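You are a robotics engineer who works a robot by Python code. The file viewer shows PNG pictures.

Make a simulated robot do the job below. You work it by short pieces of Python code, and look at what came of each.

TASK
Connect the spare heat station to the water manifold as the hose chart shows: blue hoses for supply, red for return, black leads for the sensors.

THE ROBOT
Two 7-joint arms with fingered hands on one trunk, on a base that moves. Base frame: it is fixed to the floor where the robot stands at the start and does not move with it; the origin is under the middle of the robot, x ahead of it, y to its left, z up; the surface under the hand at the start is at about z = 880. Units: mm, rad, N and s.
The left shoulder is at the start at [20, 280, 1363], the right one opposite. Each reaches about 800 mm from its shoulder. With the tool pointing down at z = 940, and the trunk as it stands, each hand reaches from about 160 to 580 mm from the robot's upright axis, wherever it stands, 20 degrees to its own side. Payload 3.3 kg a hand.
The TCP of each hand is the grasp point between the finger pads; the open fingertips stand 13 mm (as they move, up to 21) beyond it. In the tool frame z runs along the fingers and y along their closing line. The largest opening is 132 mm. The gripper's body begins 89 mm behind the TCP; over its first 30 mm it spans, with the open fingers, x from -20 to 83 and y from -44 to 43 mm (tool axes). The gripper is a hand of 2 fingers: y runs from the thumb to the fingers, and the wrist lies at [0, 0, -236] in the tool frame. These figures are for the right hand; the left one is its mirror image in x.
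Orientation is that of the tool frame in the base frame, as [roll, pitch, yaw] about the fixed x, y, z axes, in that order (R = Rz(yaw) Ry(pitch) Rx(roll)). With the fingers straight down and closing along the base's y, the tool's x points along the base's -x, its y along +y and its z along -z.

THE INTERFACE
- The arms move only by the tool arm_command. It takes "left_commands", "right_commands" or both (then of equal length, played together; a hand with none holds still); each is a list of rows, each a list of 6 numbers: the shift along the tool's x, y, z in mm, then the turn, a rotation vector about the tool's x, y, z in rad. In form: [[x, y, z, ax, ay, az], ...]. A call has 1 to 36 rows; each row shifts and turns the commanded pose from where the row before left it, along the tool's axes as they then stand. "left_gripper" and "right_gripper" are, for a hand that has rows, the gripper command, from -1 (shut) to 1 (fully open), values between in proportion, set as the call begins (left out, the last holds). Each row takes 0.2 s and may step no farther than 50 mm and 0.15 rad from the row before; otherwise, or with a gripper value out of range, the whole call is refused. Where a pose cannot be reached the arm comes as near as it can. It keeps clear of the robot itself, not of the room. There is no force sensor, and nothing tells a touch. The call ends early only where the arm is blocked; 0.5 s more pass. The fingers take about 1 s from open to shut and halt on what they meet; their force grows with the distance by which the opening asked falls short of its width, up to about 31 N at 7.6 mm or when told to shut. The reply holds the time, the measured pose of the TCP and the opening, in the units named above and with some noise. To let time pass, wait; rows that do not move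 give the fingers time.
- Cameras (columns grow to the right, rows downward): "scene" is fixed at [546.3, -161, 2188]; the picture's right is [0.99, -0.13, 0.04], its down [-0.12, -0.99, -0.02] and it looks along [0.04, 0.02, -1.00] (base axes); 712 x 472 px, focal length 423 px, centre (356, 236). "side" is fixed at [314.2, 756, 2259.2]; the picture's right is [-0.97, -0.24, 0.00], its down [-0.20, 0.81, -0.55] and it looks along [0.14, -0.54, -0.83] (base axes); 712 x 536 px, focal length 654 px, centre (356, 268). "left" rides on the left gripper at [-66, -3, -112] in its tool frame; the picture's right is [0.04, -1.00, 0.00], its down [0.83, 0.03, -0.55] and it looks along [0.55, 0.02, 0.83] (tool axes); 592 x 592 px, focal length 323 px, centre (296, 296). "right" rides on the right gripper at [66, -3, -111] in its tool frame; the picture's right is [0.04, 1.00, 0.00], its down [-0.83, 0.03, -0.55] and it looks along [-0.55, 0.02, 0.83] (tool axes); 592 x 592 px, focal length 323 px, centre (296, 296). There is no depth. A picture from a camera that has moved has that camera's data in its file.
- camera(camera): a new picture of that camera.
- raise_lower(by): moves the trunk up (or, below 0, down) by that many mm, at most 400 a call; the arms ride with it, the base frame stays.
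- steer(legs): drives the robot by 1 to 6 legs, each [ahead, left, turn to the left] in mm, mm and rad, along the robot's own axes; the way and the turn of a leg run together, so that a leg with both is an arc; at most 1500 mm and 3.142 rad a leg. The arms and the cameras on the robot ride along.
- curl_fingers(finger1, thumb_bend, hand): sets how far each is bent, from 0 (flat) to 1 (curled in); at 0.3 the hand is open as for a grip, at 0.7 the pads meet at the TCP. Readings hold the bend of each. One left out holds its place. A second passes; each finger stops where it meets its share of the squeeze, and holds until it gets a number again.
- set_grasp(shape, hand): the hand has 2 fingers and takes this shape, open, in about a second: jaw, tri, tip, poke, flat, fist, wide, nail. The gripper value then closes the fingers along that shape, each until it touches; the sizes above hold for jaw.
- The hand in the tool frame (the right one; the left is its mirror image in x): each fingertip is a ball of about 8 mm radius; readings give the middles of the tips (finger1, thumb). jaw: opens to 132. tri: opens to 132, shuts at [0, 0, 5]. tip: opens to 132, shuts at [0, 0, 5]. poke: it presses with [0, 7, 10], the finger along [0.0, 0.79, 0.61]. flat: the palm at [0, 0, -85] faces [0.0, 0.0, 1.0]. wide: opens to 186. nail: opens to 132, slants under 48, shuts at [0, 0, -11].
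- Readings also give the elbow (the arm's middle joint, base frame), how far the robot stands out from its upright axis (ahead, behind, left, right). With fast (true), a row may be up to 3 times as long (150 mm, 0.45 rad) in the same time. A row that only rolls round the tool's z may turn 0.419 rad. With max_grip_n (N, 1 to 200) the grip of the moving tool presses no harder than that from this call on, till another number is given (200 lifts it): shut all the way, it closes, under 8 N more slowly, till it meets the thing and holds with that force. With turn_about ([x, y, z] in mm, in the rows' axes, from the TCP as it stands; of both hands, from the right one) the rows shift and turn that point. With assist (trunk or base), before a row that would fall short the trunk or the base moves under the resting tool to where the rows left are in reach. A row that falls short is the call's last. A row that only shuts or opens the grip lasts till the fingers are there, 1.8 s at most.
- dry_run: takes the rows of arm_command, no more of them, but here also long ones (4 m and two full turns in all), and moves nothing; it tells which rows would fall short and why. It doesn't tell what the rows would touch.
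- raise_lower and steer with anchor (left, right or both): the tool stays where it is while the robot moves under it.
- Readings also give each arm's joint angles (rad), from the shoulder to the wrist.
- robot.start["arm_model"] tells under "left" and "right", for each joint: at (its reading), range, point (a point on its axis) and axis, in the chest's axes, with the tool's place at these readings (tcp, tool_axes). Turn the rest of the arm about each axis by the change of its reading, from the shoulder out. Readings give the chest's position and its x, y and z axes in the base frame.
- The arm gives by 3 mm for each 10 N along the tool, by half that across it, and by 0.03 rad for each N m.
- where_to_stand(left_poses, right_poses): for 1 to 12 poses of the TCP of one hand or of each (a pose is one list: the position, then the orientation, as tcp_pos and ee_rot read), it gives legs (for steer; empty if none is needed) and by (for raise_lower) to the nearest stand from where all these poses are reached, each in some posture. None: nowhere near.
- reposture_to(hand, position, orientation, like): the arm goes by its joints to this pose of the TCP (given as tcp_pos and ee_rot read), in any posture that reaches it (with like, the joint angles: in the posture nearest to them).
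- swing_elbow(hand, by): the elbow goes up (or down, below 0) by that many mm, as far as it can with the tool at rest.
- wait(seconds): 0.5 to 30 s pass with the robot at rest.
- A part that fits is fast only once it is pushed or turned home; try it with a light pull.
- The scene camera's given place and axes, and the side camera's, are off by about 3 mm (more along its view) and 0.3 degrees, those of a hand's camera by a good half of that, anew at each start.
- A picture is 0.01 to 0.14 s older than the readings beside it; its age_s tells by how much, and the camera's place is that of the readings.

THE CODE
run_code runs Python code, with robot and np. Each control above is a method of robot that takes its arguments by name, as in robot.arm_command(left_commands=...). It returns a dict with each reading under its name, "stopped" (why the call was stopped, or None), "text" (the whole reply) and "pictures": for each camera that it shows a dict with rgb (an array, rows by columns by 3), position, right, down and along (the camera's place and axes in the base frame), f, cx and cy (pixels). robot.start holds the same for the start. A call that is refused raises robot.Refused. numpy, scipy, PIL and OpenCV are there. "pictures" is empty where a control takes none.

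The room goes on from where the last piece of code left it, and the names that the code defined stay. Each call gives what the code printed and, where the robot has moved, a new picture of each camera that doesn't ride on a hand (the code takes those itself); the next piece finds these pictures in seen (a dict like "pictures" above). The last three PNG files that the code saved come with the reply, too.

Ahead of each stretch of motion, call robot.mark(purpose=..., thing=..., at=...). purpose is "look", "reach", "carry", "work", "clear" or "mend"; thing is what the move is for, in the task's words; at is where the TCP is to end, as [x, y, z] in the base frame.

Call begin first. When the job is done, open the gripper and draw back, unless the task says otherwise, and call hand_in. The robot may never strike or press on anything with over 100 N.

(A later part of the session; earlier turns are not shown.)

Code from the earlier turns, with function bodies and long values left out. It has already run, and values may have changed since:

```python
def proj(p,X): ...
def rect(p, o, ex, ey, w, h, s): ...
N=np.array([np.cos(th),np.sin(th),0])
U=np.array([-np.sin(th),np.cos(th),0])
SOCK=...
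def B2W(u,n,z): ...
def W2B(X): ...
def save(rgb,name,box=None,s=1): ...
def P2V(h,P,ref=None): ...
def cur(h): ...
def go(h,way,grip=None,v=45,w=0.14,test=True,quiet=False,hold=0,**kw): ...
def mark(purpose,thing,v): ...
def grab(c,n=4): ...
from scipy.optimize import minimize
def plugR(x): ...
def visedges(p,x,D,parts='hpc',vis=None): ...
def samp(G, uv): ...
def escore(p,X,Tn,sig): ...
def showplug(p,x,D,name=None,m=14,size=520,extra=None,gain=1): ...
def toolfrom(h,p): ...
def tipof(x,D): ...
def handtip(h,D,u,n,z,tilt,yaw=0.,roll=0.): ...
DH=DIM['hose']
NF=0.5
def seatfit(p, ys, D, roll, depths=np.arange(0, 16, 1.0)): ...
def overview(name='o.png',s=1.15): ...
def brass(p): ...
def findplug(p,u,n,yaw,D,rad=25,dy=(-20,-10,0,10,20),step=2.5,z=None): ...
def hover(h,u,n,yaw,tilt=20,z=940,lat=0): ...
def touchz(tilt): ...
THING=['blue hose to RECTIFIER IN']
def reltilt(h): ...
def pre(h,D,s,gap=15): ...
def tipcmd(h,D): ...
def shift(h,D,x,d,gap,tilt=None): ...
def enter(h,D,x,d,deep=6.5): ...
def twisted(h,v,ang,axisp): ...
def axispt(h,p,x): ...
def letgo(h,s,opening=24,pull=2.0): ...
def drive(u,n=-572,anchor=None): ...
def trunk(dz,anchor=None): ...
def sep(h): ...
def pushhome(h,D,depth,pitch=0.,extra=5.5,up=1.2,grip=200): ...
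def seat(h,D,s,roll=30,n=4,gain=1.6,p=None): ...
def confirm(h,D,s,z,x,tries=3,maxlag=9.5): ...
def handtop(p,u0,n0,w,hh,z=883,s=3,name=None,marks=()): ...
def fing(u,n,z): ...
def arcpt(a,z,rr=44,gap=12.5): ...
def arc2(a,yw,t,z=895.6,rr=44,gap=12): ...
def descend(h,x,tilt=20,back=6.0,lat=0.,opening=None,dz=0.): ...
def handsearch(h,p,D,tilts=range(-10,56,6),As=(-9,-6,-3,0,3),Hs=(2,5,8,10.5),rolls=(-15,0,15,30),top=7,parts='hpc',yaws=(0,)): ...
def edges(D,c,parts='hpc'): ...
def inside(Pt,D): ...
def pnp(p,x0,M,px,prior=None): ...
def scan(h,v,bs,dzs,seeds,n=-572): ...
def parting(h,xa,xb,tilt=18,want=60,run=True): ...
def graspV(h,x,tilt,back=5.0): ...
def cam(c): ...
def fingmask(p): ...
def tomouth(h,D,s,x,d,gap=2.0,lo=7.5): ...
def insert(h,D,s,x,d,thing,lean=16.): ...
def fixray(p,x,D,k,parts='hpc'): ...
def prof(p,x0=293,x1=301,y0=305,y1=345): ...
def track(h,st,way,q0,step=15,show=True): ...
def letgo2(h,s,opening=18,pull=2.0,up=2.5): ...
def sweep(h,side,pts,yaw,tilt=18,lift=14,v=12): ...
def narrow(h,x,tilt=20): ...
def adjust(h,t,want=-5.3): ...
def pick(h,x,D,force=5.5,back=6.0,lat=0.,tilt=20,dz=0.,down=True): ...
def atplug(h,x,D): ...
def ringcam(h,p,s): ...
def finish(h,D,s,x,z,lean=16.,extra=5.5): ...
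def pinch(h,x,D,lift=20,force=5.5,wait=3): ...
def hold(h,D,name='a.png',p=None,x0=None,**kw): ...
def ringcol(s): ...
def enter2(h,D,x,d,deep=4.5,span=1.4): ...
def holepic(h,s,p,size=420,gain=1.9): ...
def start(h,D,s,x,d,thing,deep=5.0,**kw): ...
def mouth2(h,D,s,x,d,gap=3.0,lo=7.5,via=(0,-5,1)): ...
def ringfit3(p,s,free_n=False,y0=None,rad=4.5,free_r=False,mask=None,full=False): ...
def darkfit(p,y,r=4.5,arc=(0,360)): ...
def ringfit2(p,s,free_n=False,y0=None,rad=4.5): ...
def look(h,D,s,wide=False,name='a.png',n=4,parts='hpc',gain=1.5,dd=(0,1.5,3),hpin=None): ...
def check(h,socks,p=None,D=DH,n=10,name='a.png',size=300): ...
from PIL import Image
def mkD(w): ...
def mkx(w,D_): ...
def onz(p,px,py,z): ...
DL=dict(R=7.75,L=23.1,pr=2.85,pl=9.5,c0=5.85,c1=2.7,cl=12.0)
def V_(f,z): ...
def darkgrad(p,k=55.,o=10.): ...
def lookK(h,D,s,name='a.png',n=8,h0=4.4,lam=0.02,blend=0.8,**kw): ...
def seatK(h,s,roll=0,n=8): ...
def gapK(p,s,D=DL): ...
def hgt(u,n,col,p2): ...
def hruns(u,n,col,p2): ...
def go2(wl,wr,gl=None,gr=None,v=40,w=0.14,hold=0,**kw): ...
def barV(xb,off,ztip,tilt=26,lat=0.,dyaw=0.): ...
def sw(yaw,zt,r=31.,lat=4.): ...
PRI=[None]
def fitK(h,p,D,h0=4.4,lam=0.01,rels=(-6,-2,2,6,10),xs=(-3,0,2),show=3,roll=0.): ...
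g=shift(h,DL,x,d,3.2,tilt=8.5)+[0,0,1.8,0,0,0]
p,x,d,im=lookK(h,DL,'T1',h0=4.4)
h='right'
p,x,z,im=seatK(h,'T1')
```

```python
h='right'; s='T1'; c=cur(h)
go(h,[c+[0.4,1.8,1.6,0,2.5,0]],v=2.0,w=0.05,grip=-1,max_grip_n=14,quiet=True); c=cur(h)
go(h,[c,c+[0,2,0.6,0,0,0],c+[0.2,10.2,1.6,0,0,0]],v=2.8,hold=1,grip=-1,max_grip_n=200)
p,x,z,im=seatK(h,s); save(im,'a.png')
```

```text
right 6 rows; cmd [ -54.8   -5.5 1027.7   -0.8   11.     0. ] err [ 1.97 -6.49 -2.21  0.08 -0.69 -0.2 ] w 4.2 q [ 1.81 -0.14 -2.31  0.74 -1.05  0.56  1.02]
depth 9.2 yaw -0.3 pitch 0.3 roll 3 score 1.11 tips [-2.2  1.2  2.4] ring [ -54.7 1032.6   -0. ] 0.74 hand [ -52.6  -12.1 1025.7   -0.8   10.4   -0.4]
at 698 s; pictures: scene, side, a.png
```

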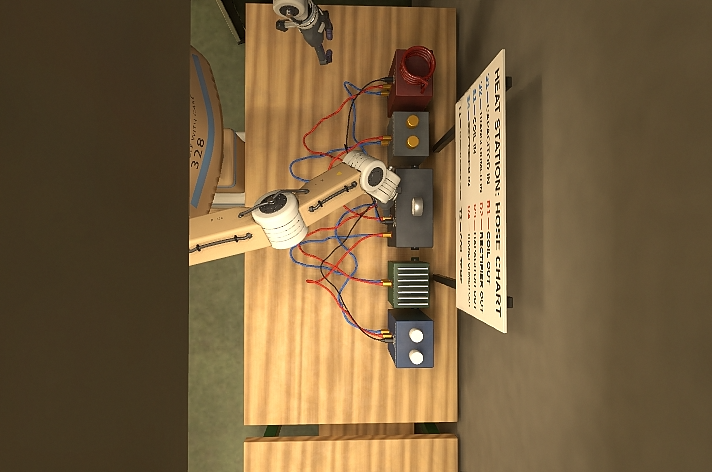

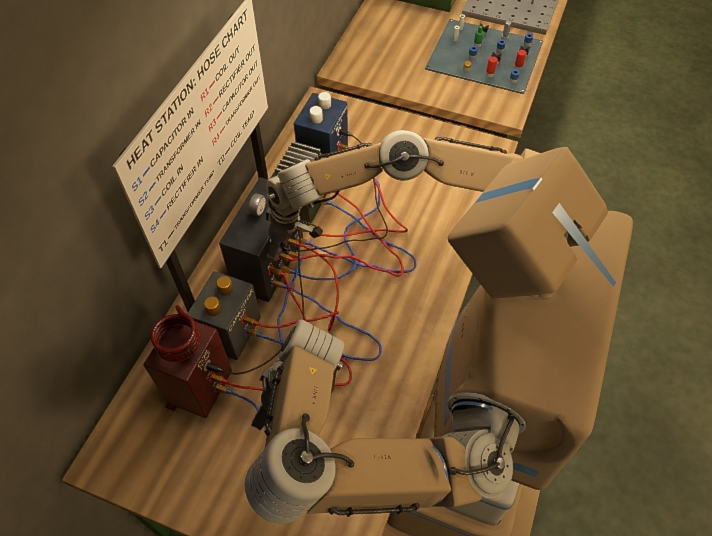

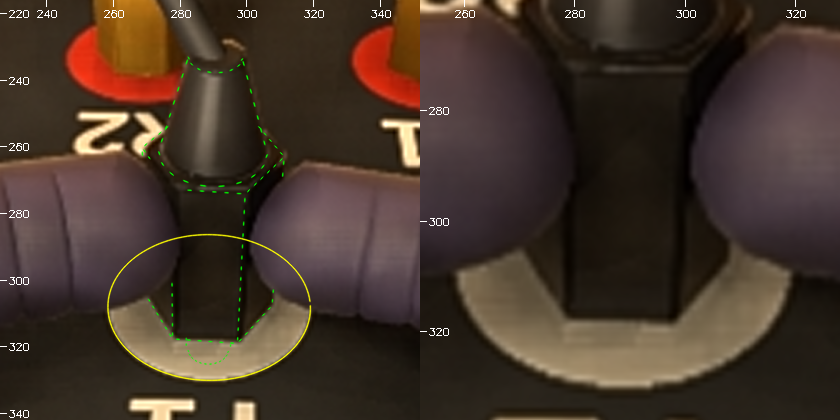

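```python
h='right'; s='T1'; z0=z.copy()
go(h,[cur(h)+[0.3,2.0,0.3,0,0,0]],v=3,hold=1)
p,x,z,im=seatK(h,s); save(im,'a.png')
if z[0]-z0[0]<0.6 and z[0]>8.8:
    g=letgo2(h,s,opening=21,up=2.0)
    p,x,z,im=seatK(h,s); save(im,'b.png'); x,X=gapK(p,s)
    Image.fromarray(np.clip(np.rot90(p['rgb'],2)*1.4,0,255).astype(np.uint8)).resize((1000,1000),Image.LANCZOS).save('c.png')
```

```text
right 2 rows; cmd [ -54.5   -3.5 1028.    -0.8   11.     0. ] err [ 1.82 -8.1  -2.61 -0.04 -0.74 -0.2 ] w 4.2 q [ 1.8  -0.15 -2.34  0.71 -1.05  0.59  1.02]
depth 9.4 yaw -0.3 pitch 0.4 roll 3 score 1.09 tips [-1.6  1.3  2.2] ring [ -54.4 1032.    -0.3] 0.75 hand [ -52.1  -11.8 1024.9   -0.9   10.3   -0.3]
pull: hand moved [ 0.4 -0.3  0.1] lag 2.2
sep 36.5 err [ 1.8  0.3 -0.3]
depth 8.8 yaw -1.7 pitch 0.5 roll 2 score 1.02 tips [-2.   3.8  7.3] ring [ -54.7 1032.8   -0.7] 0.7 hand [ -49.5  -12.3 1028.6   -1.    11.1   -0.4]
T1 gap,yaw,pitch,roll,du [(np.float64(1.03), [0.6, -1.2, 0.5, 3.3, 0.2]), (np.float64(1.03), [0.6, -1.2, 0.5, 3.3, 0.2])] ring [ -54.7 1032.8   -0.7   12.5]
at 702 s; pictures: scene, side, a.png, b.png, c.png
```

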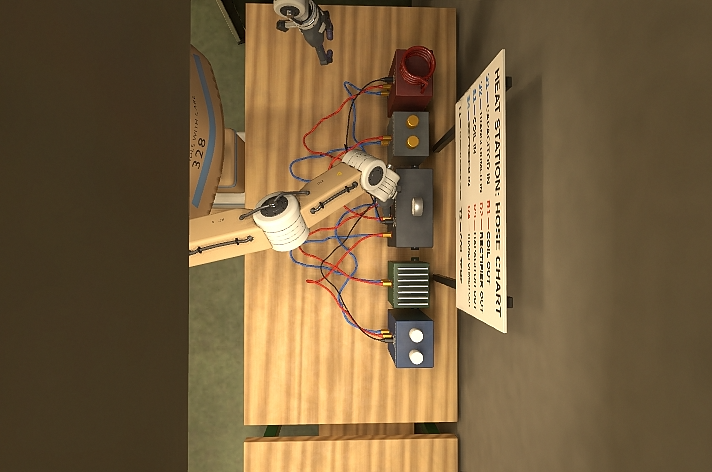

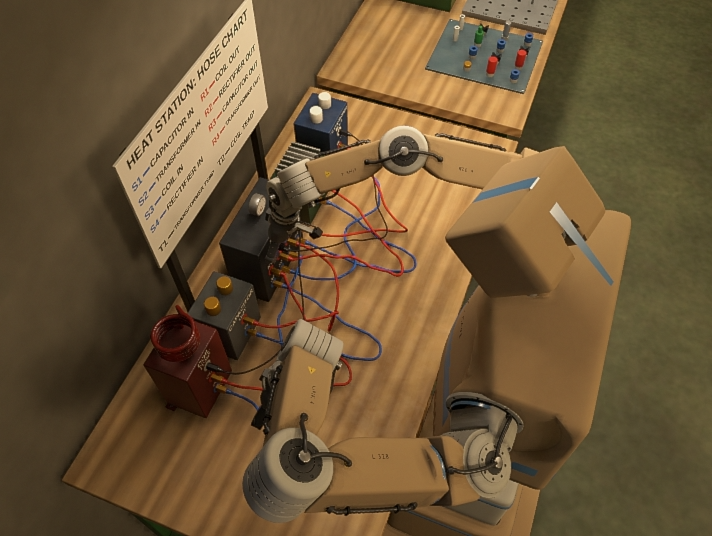

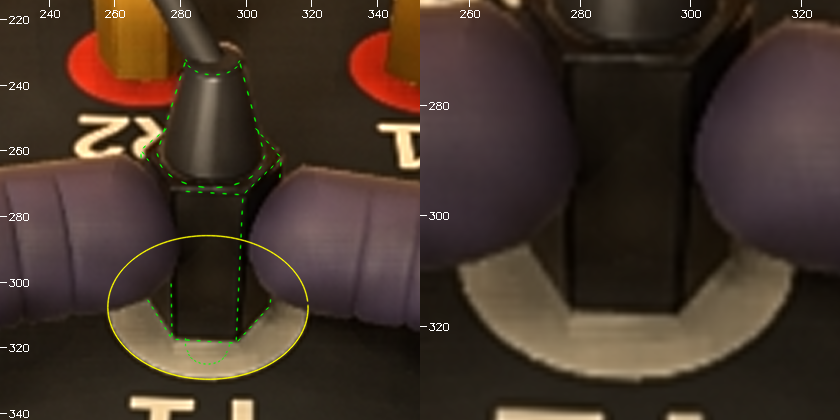

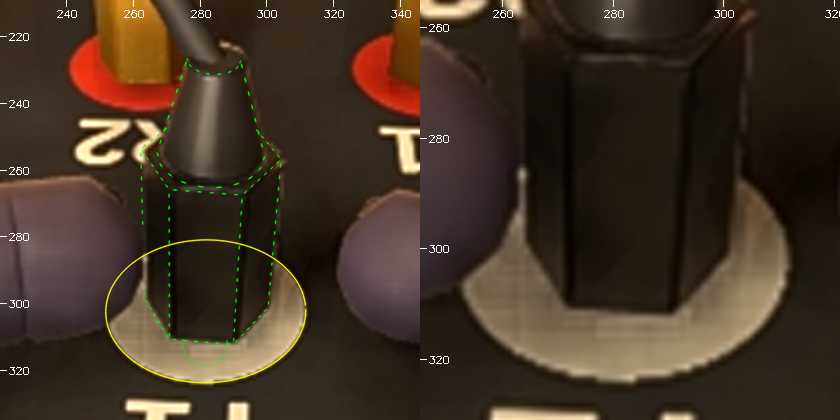

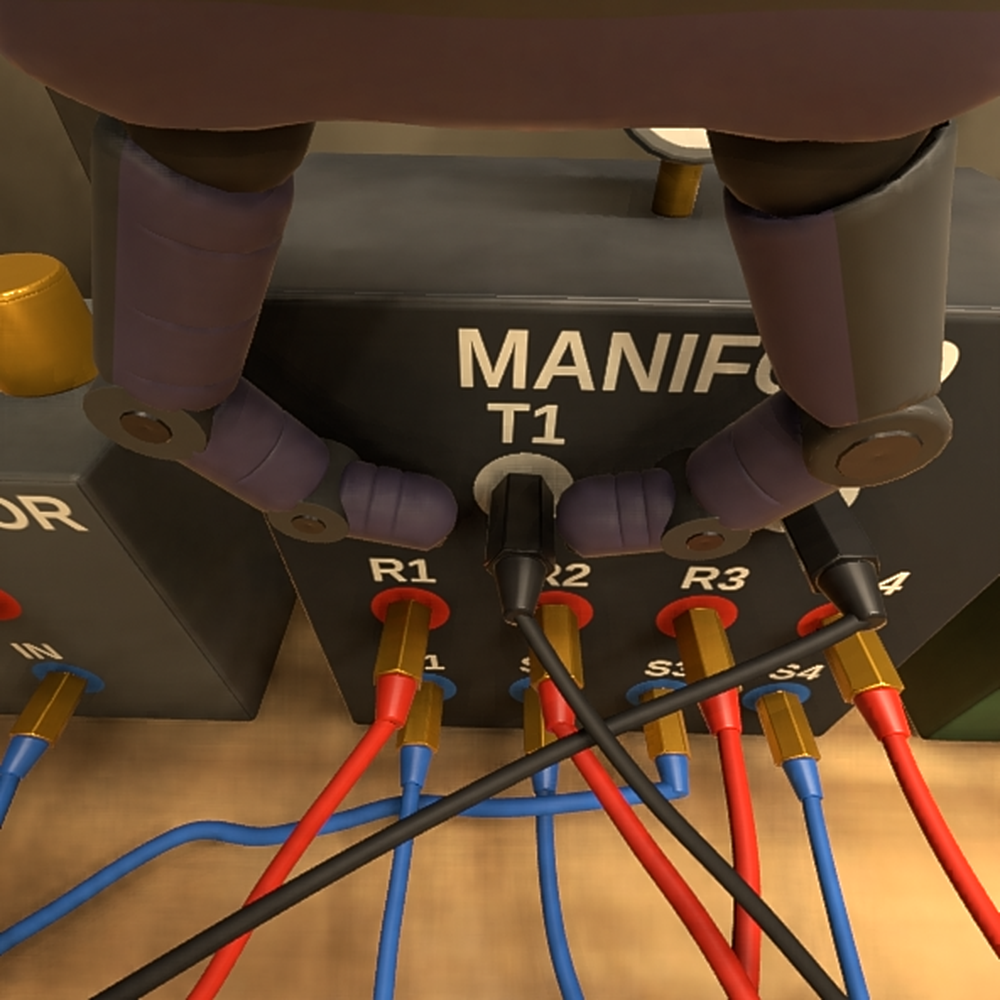

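```python
h='right'; g=cur(h); mark('clear','black lead for T1',[-130,-215,1130])
go(h,[g+[-1,-5,16,0,1,0],g+[-2,-28,50,0,4,0]],v=20,quiet=True)
l=cur('left')
go2([[l[0]-20,-215,1130,0,22,0]],[[-130,-215,1130,0,22,0]],gl=1.0,gr=1.0,v=30,hold=2)
overview()
pr=fingmask(grab('right',8)); pl=fingmask(grab('left',8))
for q_,nm in((pr,'a.png'),(pl,'b.png')): Image.fromarray(np.clip(np.rot90(q_['rgb'],2)*1.25,0,255).astype(np.uint8)).resize((1184,1184),Image.LANCZOS).save(nm)
```

```text
left 11 rows [ 300.7 -215.  1130.     0.    22.     0. ] err [ 2.1 -0.3 -0.4 -0.2  0.  -0.1]
right 11 rows [-130. -215. 1130.    0.   22.    0.] err [ 1.8 -0.   0.5 -0.2 -0.1 -0.1]
at 706 s; pictures: scene, side, o.png, a.png, b.png
```

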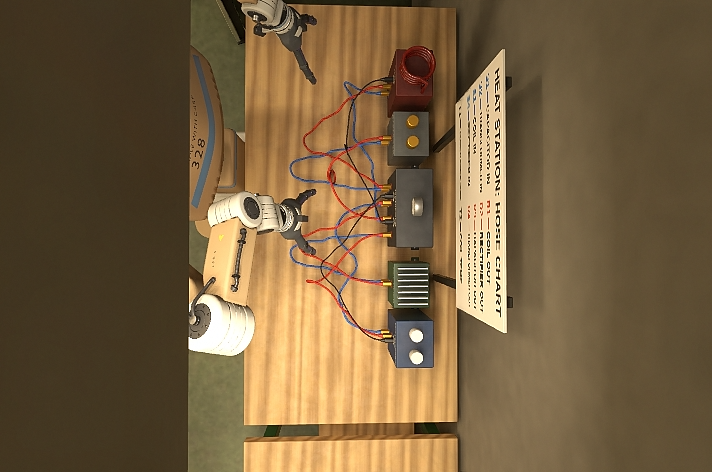

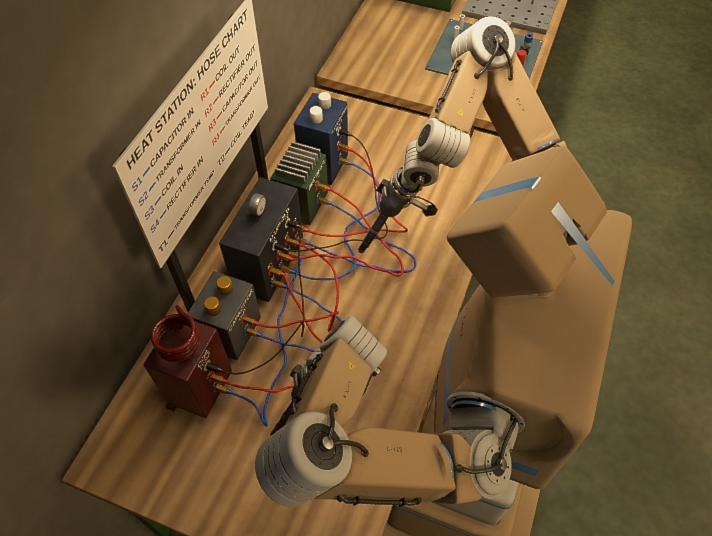

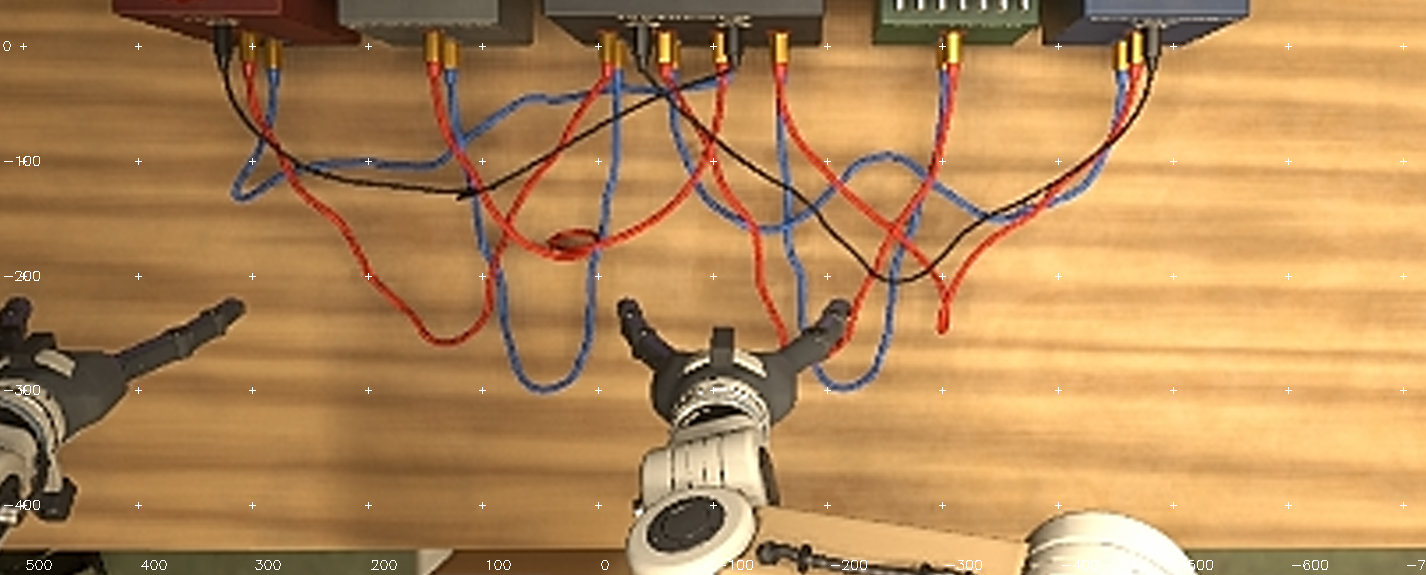

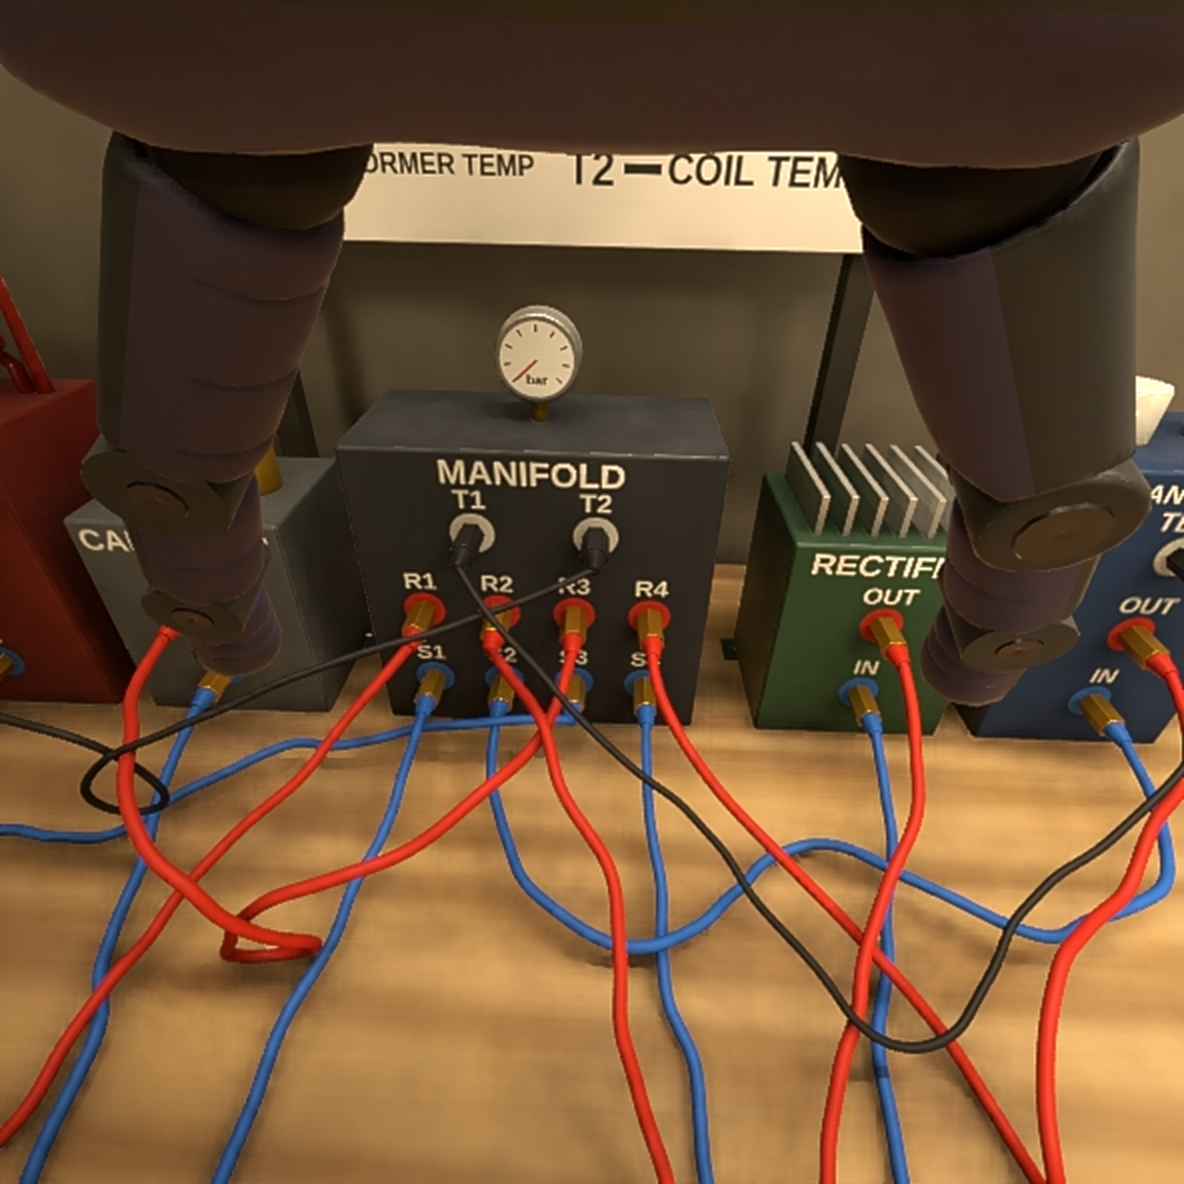

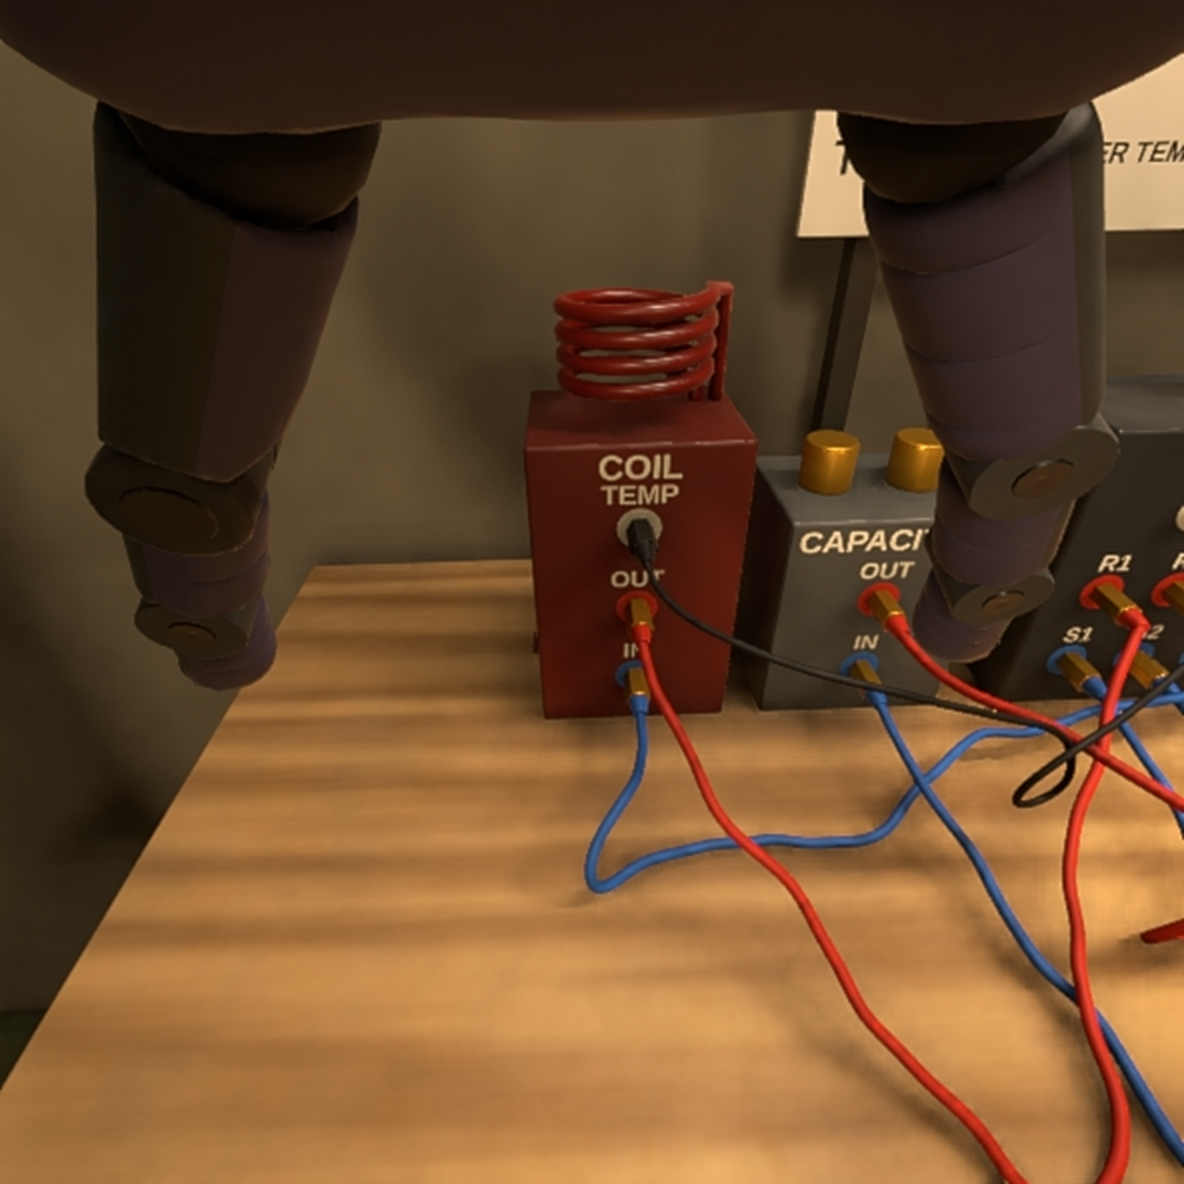

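```python
check('right',['R1','R2','R3','R4','S1','S2','S3','S4','recO','recI','traO','traI'],p=pr,name=None)
check('left',['coilO','coilI','capO','capI','R1','S1'],p=pl,name=None)
check('right',['T1','T2'],p=darkgrad(pr),D=DL,name=None); check('left',['coilT'],p=darkgrad(pl),D=DL,name=None)
a=grab('scene',16); a['position']=a['position']+np.array([1.5,-11,0])
r1=rect(a,B2W(380,35,976),-U,-N,440,100,3.2); r2=rect(a,B2W(-60,35,976),-U,-N,440,100,3.2)
save(np.clip(np.vstack([r1,r2])*1.3,0,255).astype(np.uint8),'a.png')
sd=grab('side',16); Image.fromarray(np.clip(sd['rgb'][0:270,105:280],0,255).astype(np.uint8)).resize((700,1080),Image.LANCZOS).save('b.png')
c1=np.clip(np.rot90(pr['rgb'],2)[240:375,180:592]*1.5,0,255).astype(np.uint8); c2=np.clip(np.rot90(pl['rgb'],2)[235:370,180:592]*1.7,0,255).astype(np.uint8)
Image.fromarray(np.vstack([c1,c2])).resize((1442,945),Image.LANCZOS).save('c.png')
```

```text
R1 depth 11.0 roll 35 du 0.1 score 0.76 ring [-19.2 976.2] 0.3
R2 depth 10.9 roll -22 du -0.7 score 0.85 ring [-65.3 975.9] 0.25
R3 depth 11.7 roll 53 du -0.9 score 0.88 ring [-111.1  976. ] 0.33
R4 depth 11.0 roll 14 du -0.4 score 0.93 ring [-157.2  976. ] 0.3
S1 depth 13.0 roll 2 du 0.2 score 1.07 ring [-19.1 921.4] 0.33
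S2 depth 13.1 roll 19 du -0.5 score 0.95 ring [-65.1 921.4] 0.28
S3 depth 13.8 roll 18 du -0.2 score 0.89 ring [-111.1  921.3] 0.3
S4 depth 12.9 roll 20 du -0.7 score 1.10 ring [-156.8  921. ] 0.33
recO depth 13.6 roll -7 du -0.6 score 0.94 ring [-297.6  975.8] 0.3
recI depth 11.7 roll 60 du 0.1 score 1.05 ring [-297.4  920.8] 0.34
code162:17: RuntimeWarning: Mean of empty slice.
  g=np.arange(-rad,rad+.1,.75); y=max((y+[i,j,0,0] for i in g for j in g),key=lambda yy:np.tanh(df(yy,.9,ok)/40).mean()); ok=okm(y)
numpy/_core/_methods.py:144: RuntimeWarning: invalid value encountered in scalar divide
  ret = ret.dtype.type(ret / rcount)
numpy/_core/fromnumeric.py:3860: RuntimeWarning: Mean of empty slice.
  return _methods._mean(a, axis=axis, dtype=dtype,
code162:20: RuntimeWarning: Mean of empty slice.
  def f(d): yy=y.copy(); yy[fr]+=d; return -np.tanh(df(yy,w,ok)/c).mean()
traO depth 15.7 roll -13 du 4.2 score 0.97 ring [-452.5  973.5] nan
traI depth 12.7 roll -3 du 0.2 score 1.00 ring [-446.6  920.5] 0.35
coilO depth 12.6 roll -2 du 0.0 score 0.72 ring [269.9 976.1] 0.36
coilI depth 12.5 roll 57 du -0.3 score 0.93 ring [269.7 921.7] 0.26
capO depth 13.2 roll -8 du -0.3 score 0.78 ring [120.8 976.3] 0.31
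capI depth 10.9 roll -4 du 0.2 score 0.77 ring [120.7 921.6] 0.31
R1 depth 18.5 roll -24 du -0.4 score 0.98 ring [-22.3 973.5] nan
S1 depth 13.1 roll -6 du -0.3 score 0.96 ring [-19.7 920.8] 0.36
T1 depth 9.2 roll -9 du -0.1 score 0.76 ring [ -53.4 1030.9] 0.35
T2 depth 9.2 roll -1 du -0.0 score 0.74 ring [-123.4 1030.8] 0.39
coilT depth 8.4 roll 2 du -0.2 score 0.81 ring [ 269.8 1030.8] 0.35
at 706 s; pictures: a.png, b.png, c.png
```

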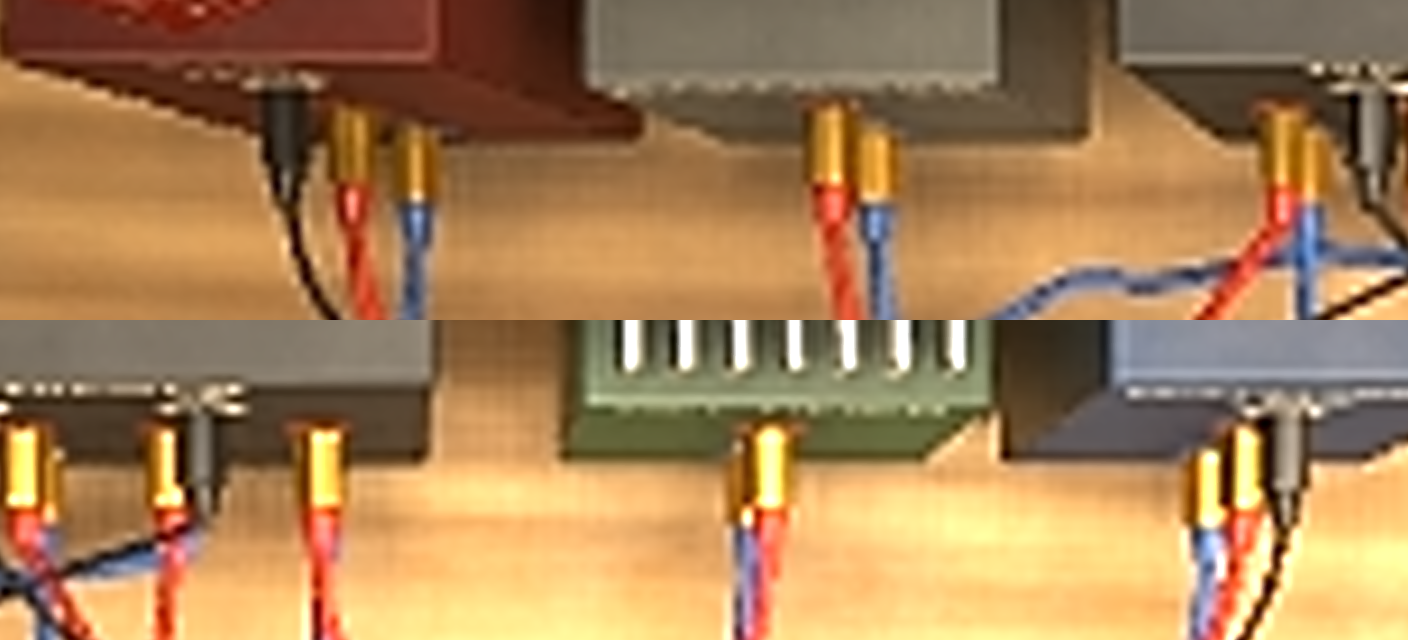

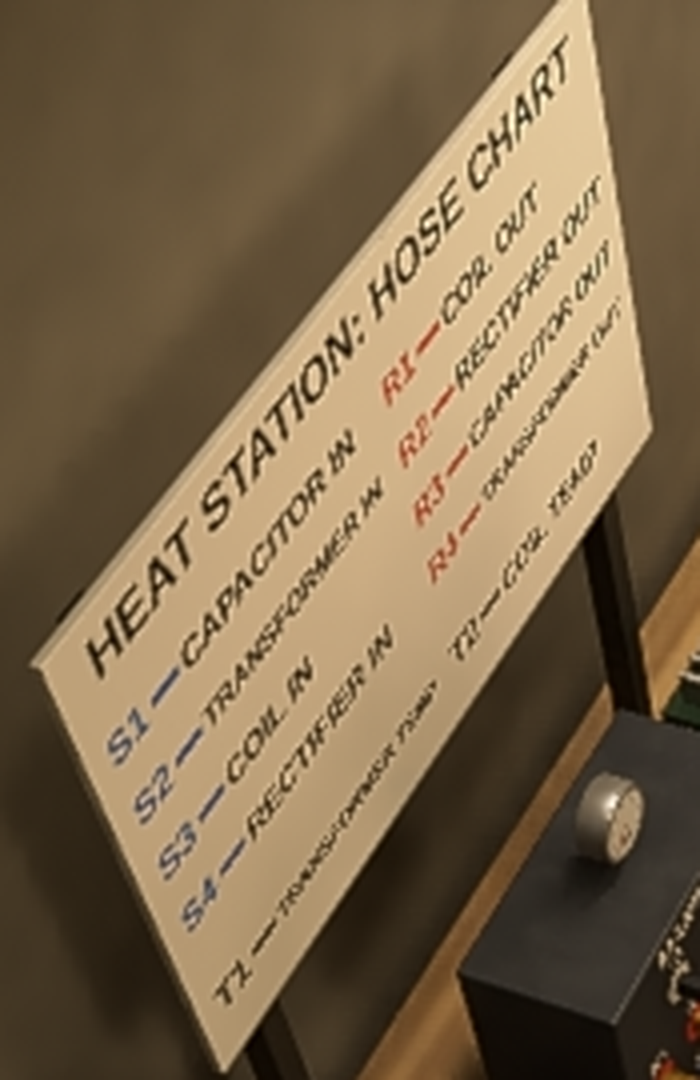

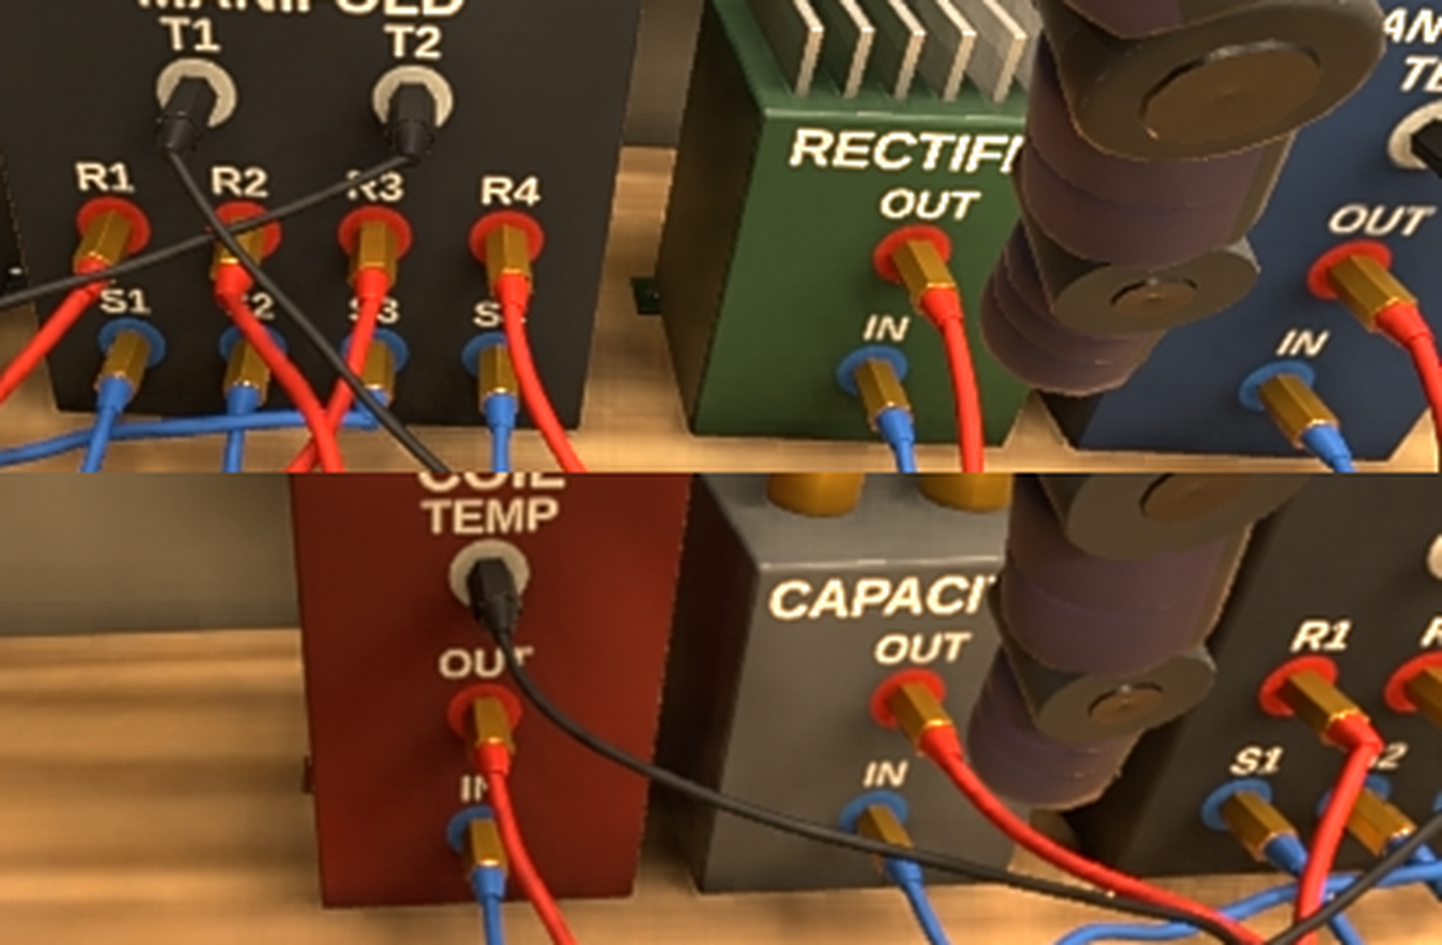

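```python
def gapH(p,s,D=DH):
    ys,sc,X=ringfit2(p,s,rad=4); y2=ys
    def mkx(w):
        x=np.array([0,0,0,w[1],w[2],w[3]]); x[:3]=W2B(B2W(y2[0]+w[4],y2[2],y2[1])-plugR(x)[:,0]*(D['L']/2+w[0])); return x
    best=[]
    for g0 in (0,1.5,3):
      for r0 in (0,15,30,-15):
        w=np.array([g0,0,1,r0,0.])
        for sig in (1.0,0.7):
            v=visedges(p,mkx(w),D,'hc')[2]
            o=minimize(lambda ww:-escore(p,*visedges(p,mkx(ww),D,'hc',v)[:2],sig),w,method='Nelder-Mead',options=dict(initial_simplex=w+np.vstack([np.zeros(5),np.diag([.7,1.5,1.5,4,.3])]),xatol=.02,fatol=1e-4)); w=o.x
        best.append((-o.fun,w))
    best.sort(key=lambda a:-a[0]); print(s,'gap,yaw,pitch,roll,du',[(round(float(a),2),b.round(1).tolist()) for a,b in best[:2]],'ring',y2[:2].round(1),round(sc,2))
    return showplug(p,mkx(best[0][1]),D,size=340,m=10,gain=1.6,extra=[(X,(255,255,0))])
pc={k:v for k,v in p.items() if not isinstance(k,tuple)}
ims=[gapH(pc,s) for s in ('R1','R2','R3','R4','S1','S2','S3','S4')]
save(np.vstack([np.hstack(ims[:4]),np.hstack(ims[4:])]),'a.png')
# top view: where the brass body ends, for every hose plug
a=grab('scene',30); a['position']=a['position']+np.array([1.5,-11,0]); I=a['rgb'].astype(np.float32)
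for s,(u,z) in SOCK.items():
    if s in('T1','T2','coilT','traT'): continue
    ns=np.arange(-36,-10,0.25); prof=[]
    for n in ns:
        uv=proj(a,np.array([B2W(u+du,n,z+4) for du in(-2,0,2)])); prof.append(samp(I,uv).mean(0))
    g_=np.array(prof); ch=g_[:,1] if ringcol(s)=='r' else g_[:,0]; mid=(ch[ns<-30].mean()+ch[ns>-18].mean())/2
    k=np.where((ch[:-1]<mid)&(ch[1:]>=mid))[0]; print(s,ns[k].round(1),end=' | ')
```

```text
R1 gap,yaw,pitch,roll,du [(0.87, [1.1, -0.5, -2.3, 36.0, -0.0]), (0.87, [1.1, -0.5, -2.3, 36.0, -0.0])] ring [-20.6 976.7] 0.42
R2 gap,yaw,pitch,roll,du [(0.82, [1.4, 0.0, -2.9, 0.6, 0.3]), (0.82, [1.4, 0.0, -2.9, 0.6, 0.3])] ring [-66.9 976.8] 0.31
R3 gap,yaw,pitch,roll,du [(0.84, [0.7, -0.2, -1.5, -3.7, 0.1]), (0.84, [0.7, -0.2, -1.6, -3.7, 0.1])] ring [-112.7  976.7] 0.43
R4 gap,yaw,pitch,roll,du [(0.89, [0.2, 2.1, 3.2, -39.2, -0.7]), (0.89, [0.2, 2.1, 3.2, -39.2, -0.7])] ring [-158.3  976.4] 0.23
S1 gap,yaw,pitch,roll,du [(0.8, [0.8, 0.6, -3.7, 4.2, 0.2]), (0.8, [0.8, 0.6, -3.7, 4.2, 0.2])] ring [-20.5 921.7] 0.33
S2 gap,yaw,pitch,roll,du [(0.77, [1.1, 0.6, -2.0, 30.6, 0.3]), (0.77, [1.1, 0.6, -2.0, 30.6, 0.3])] ring [-66.4 922. ] 0.32
S3 gap,yaw,pitch,roll,du [(0.85, [-0.1, 0.8, 4.6, 0.7, -0.3]), (0.85, [-0.1, 0.8, 4.6, 0.7, -0.3])] ring [-112.5  921.9] 0.33
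S4 gap,yaw,pitch,roll,du [(1.03, [0.8, -0.5, -2.4, 23.1, 0.1]), (1.03, [0.8, -0.5, -2.4, 23.1, 0.1])] ring [-158.4  921.9] 0.41
S1 [-28.] | S2 [-30.8 -18.2] | S3 [-35.8 -23.  -17.8] | S4 [-29.5 -18. ] | R1 [-23.] | R2 [-23.5] | R3 [-24.] | R4 [-23.2] | coilI [-22.8] | coilO [-30.  -21.5] | capI [-23.5] | capO [-22.8] | recI [-35.2 -25.5] | recO [-23.8] | traI [-24.5] | traO [-24.] |
at 706 s; pictures: a.png
```

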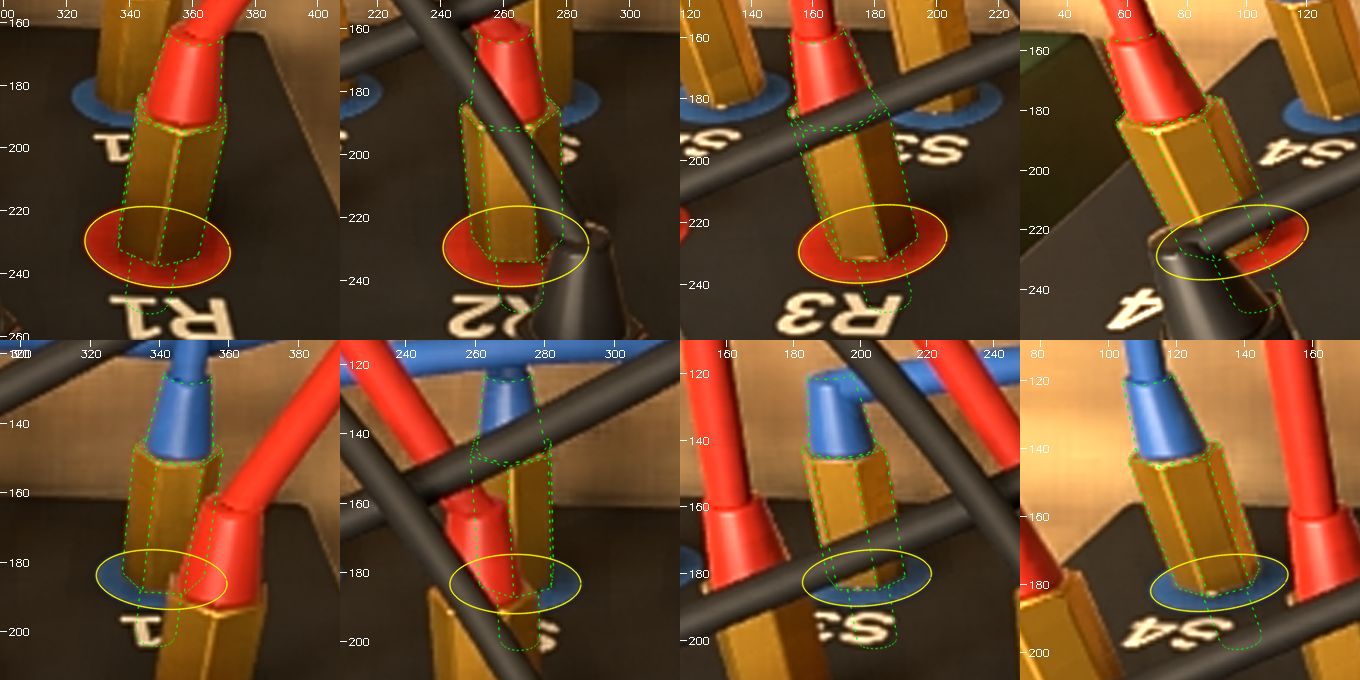

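Request:
hand_in()

```text
Handed in.
```

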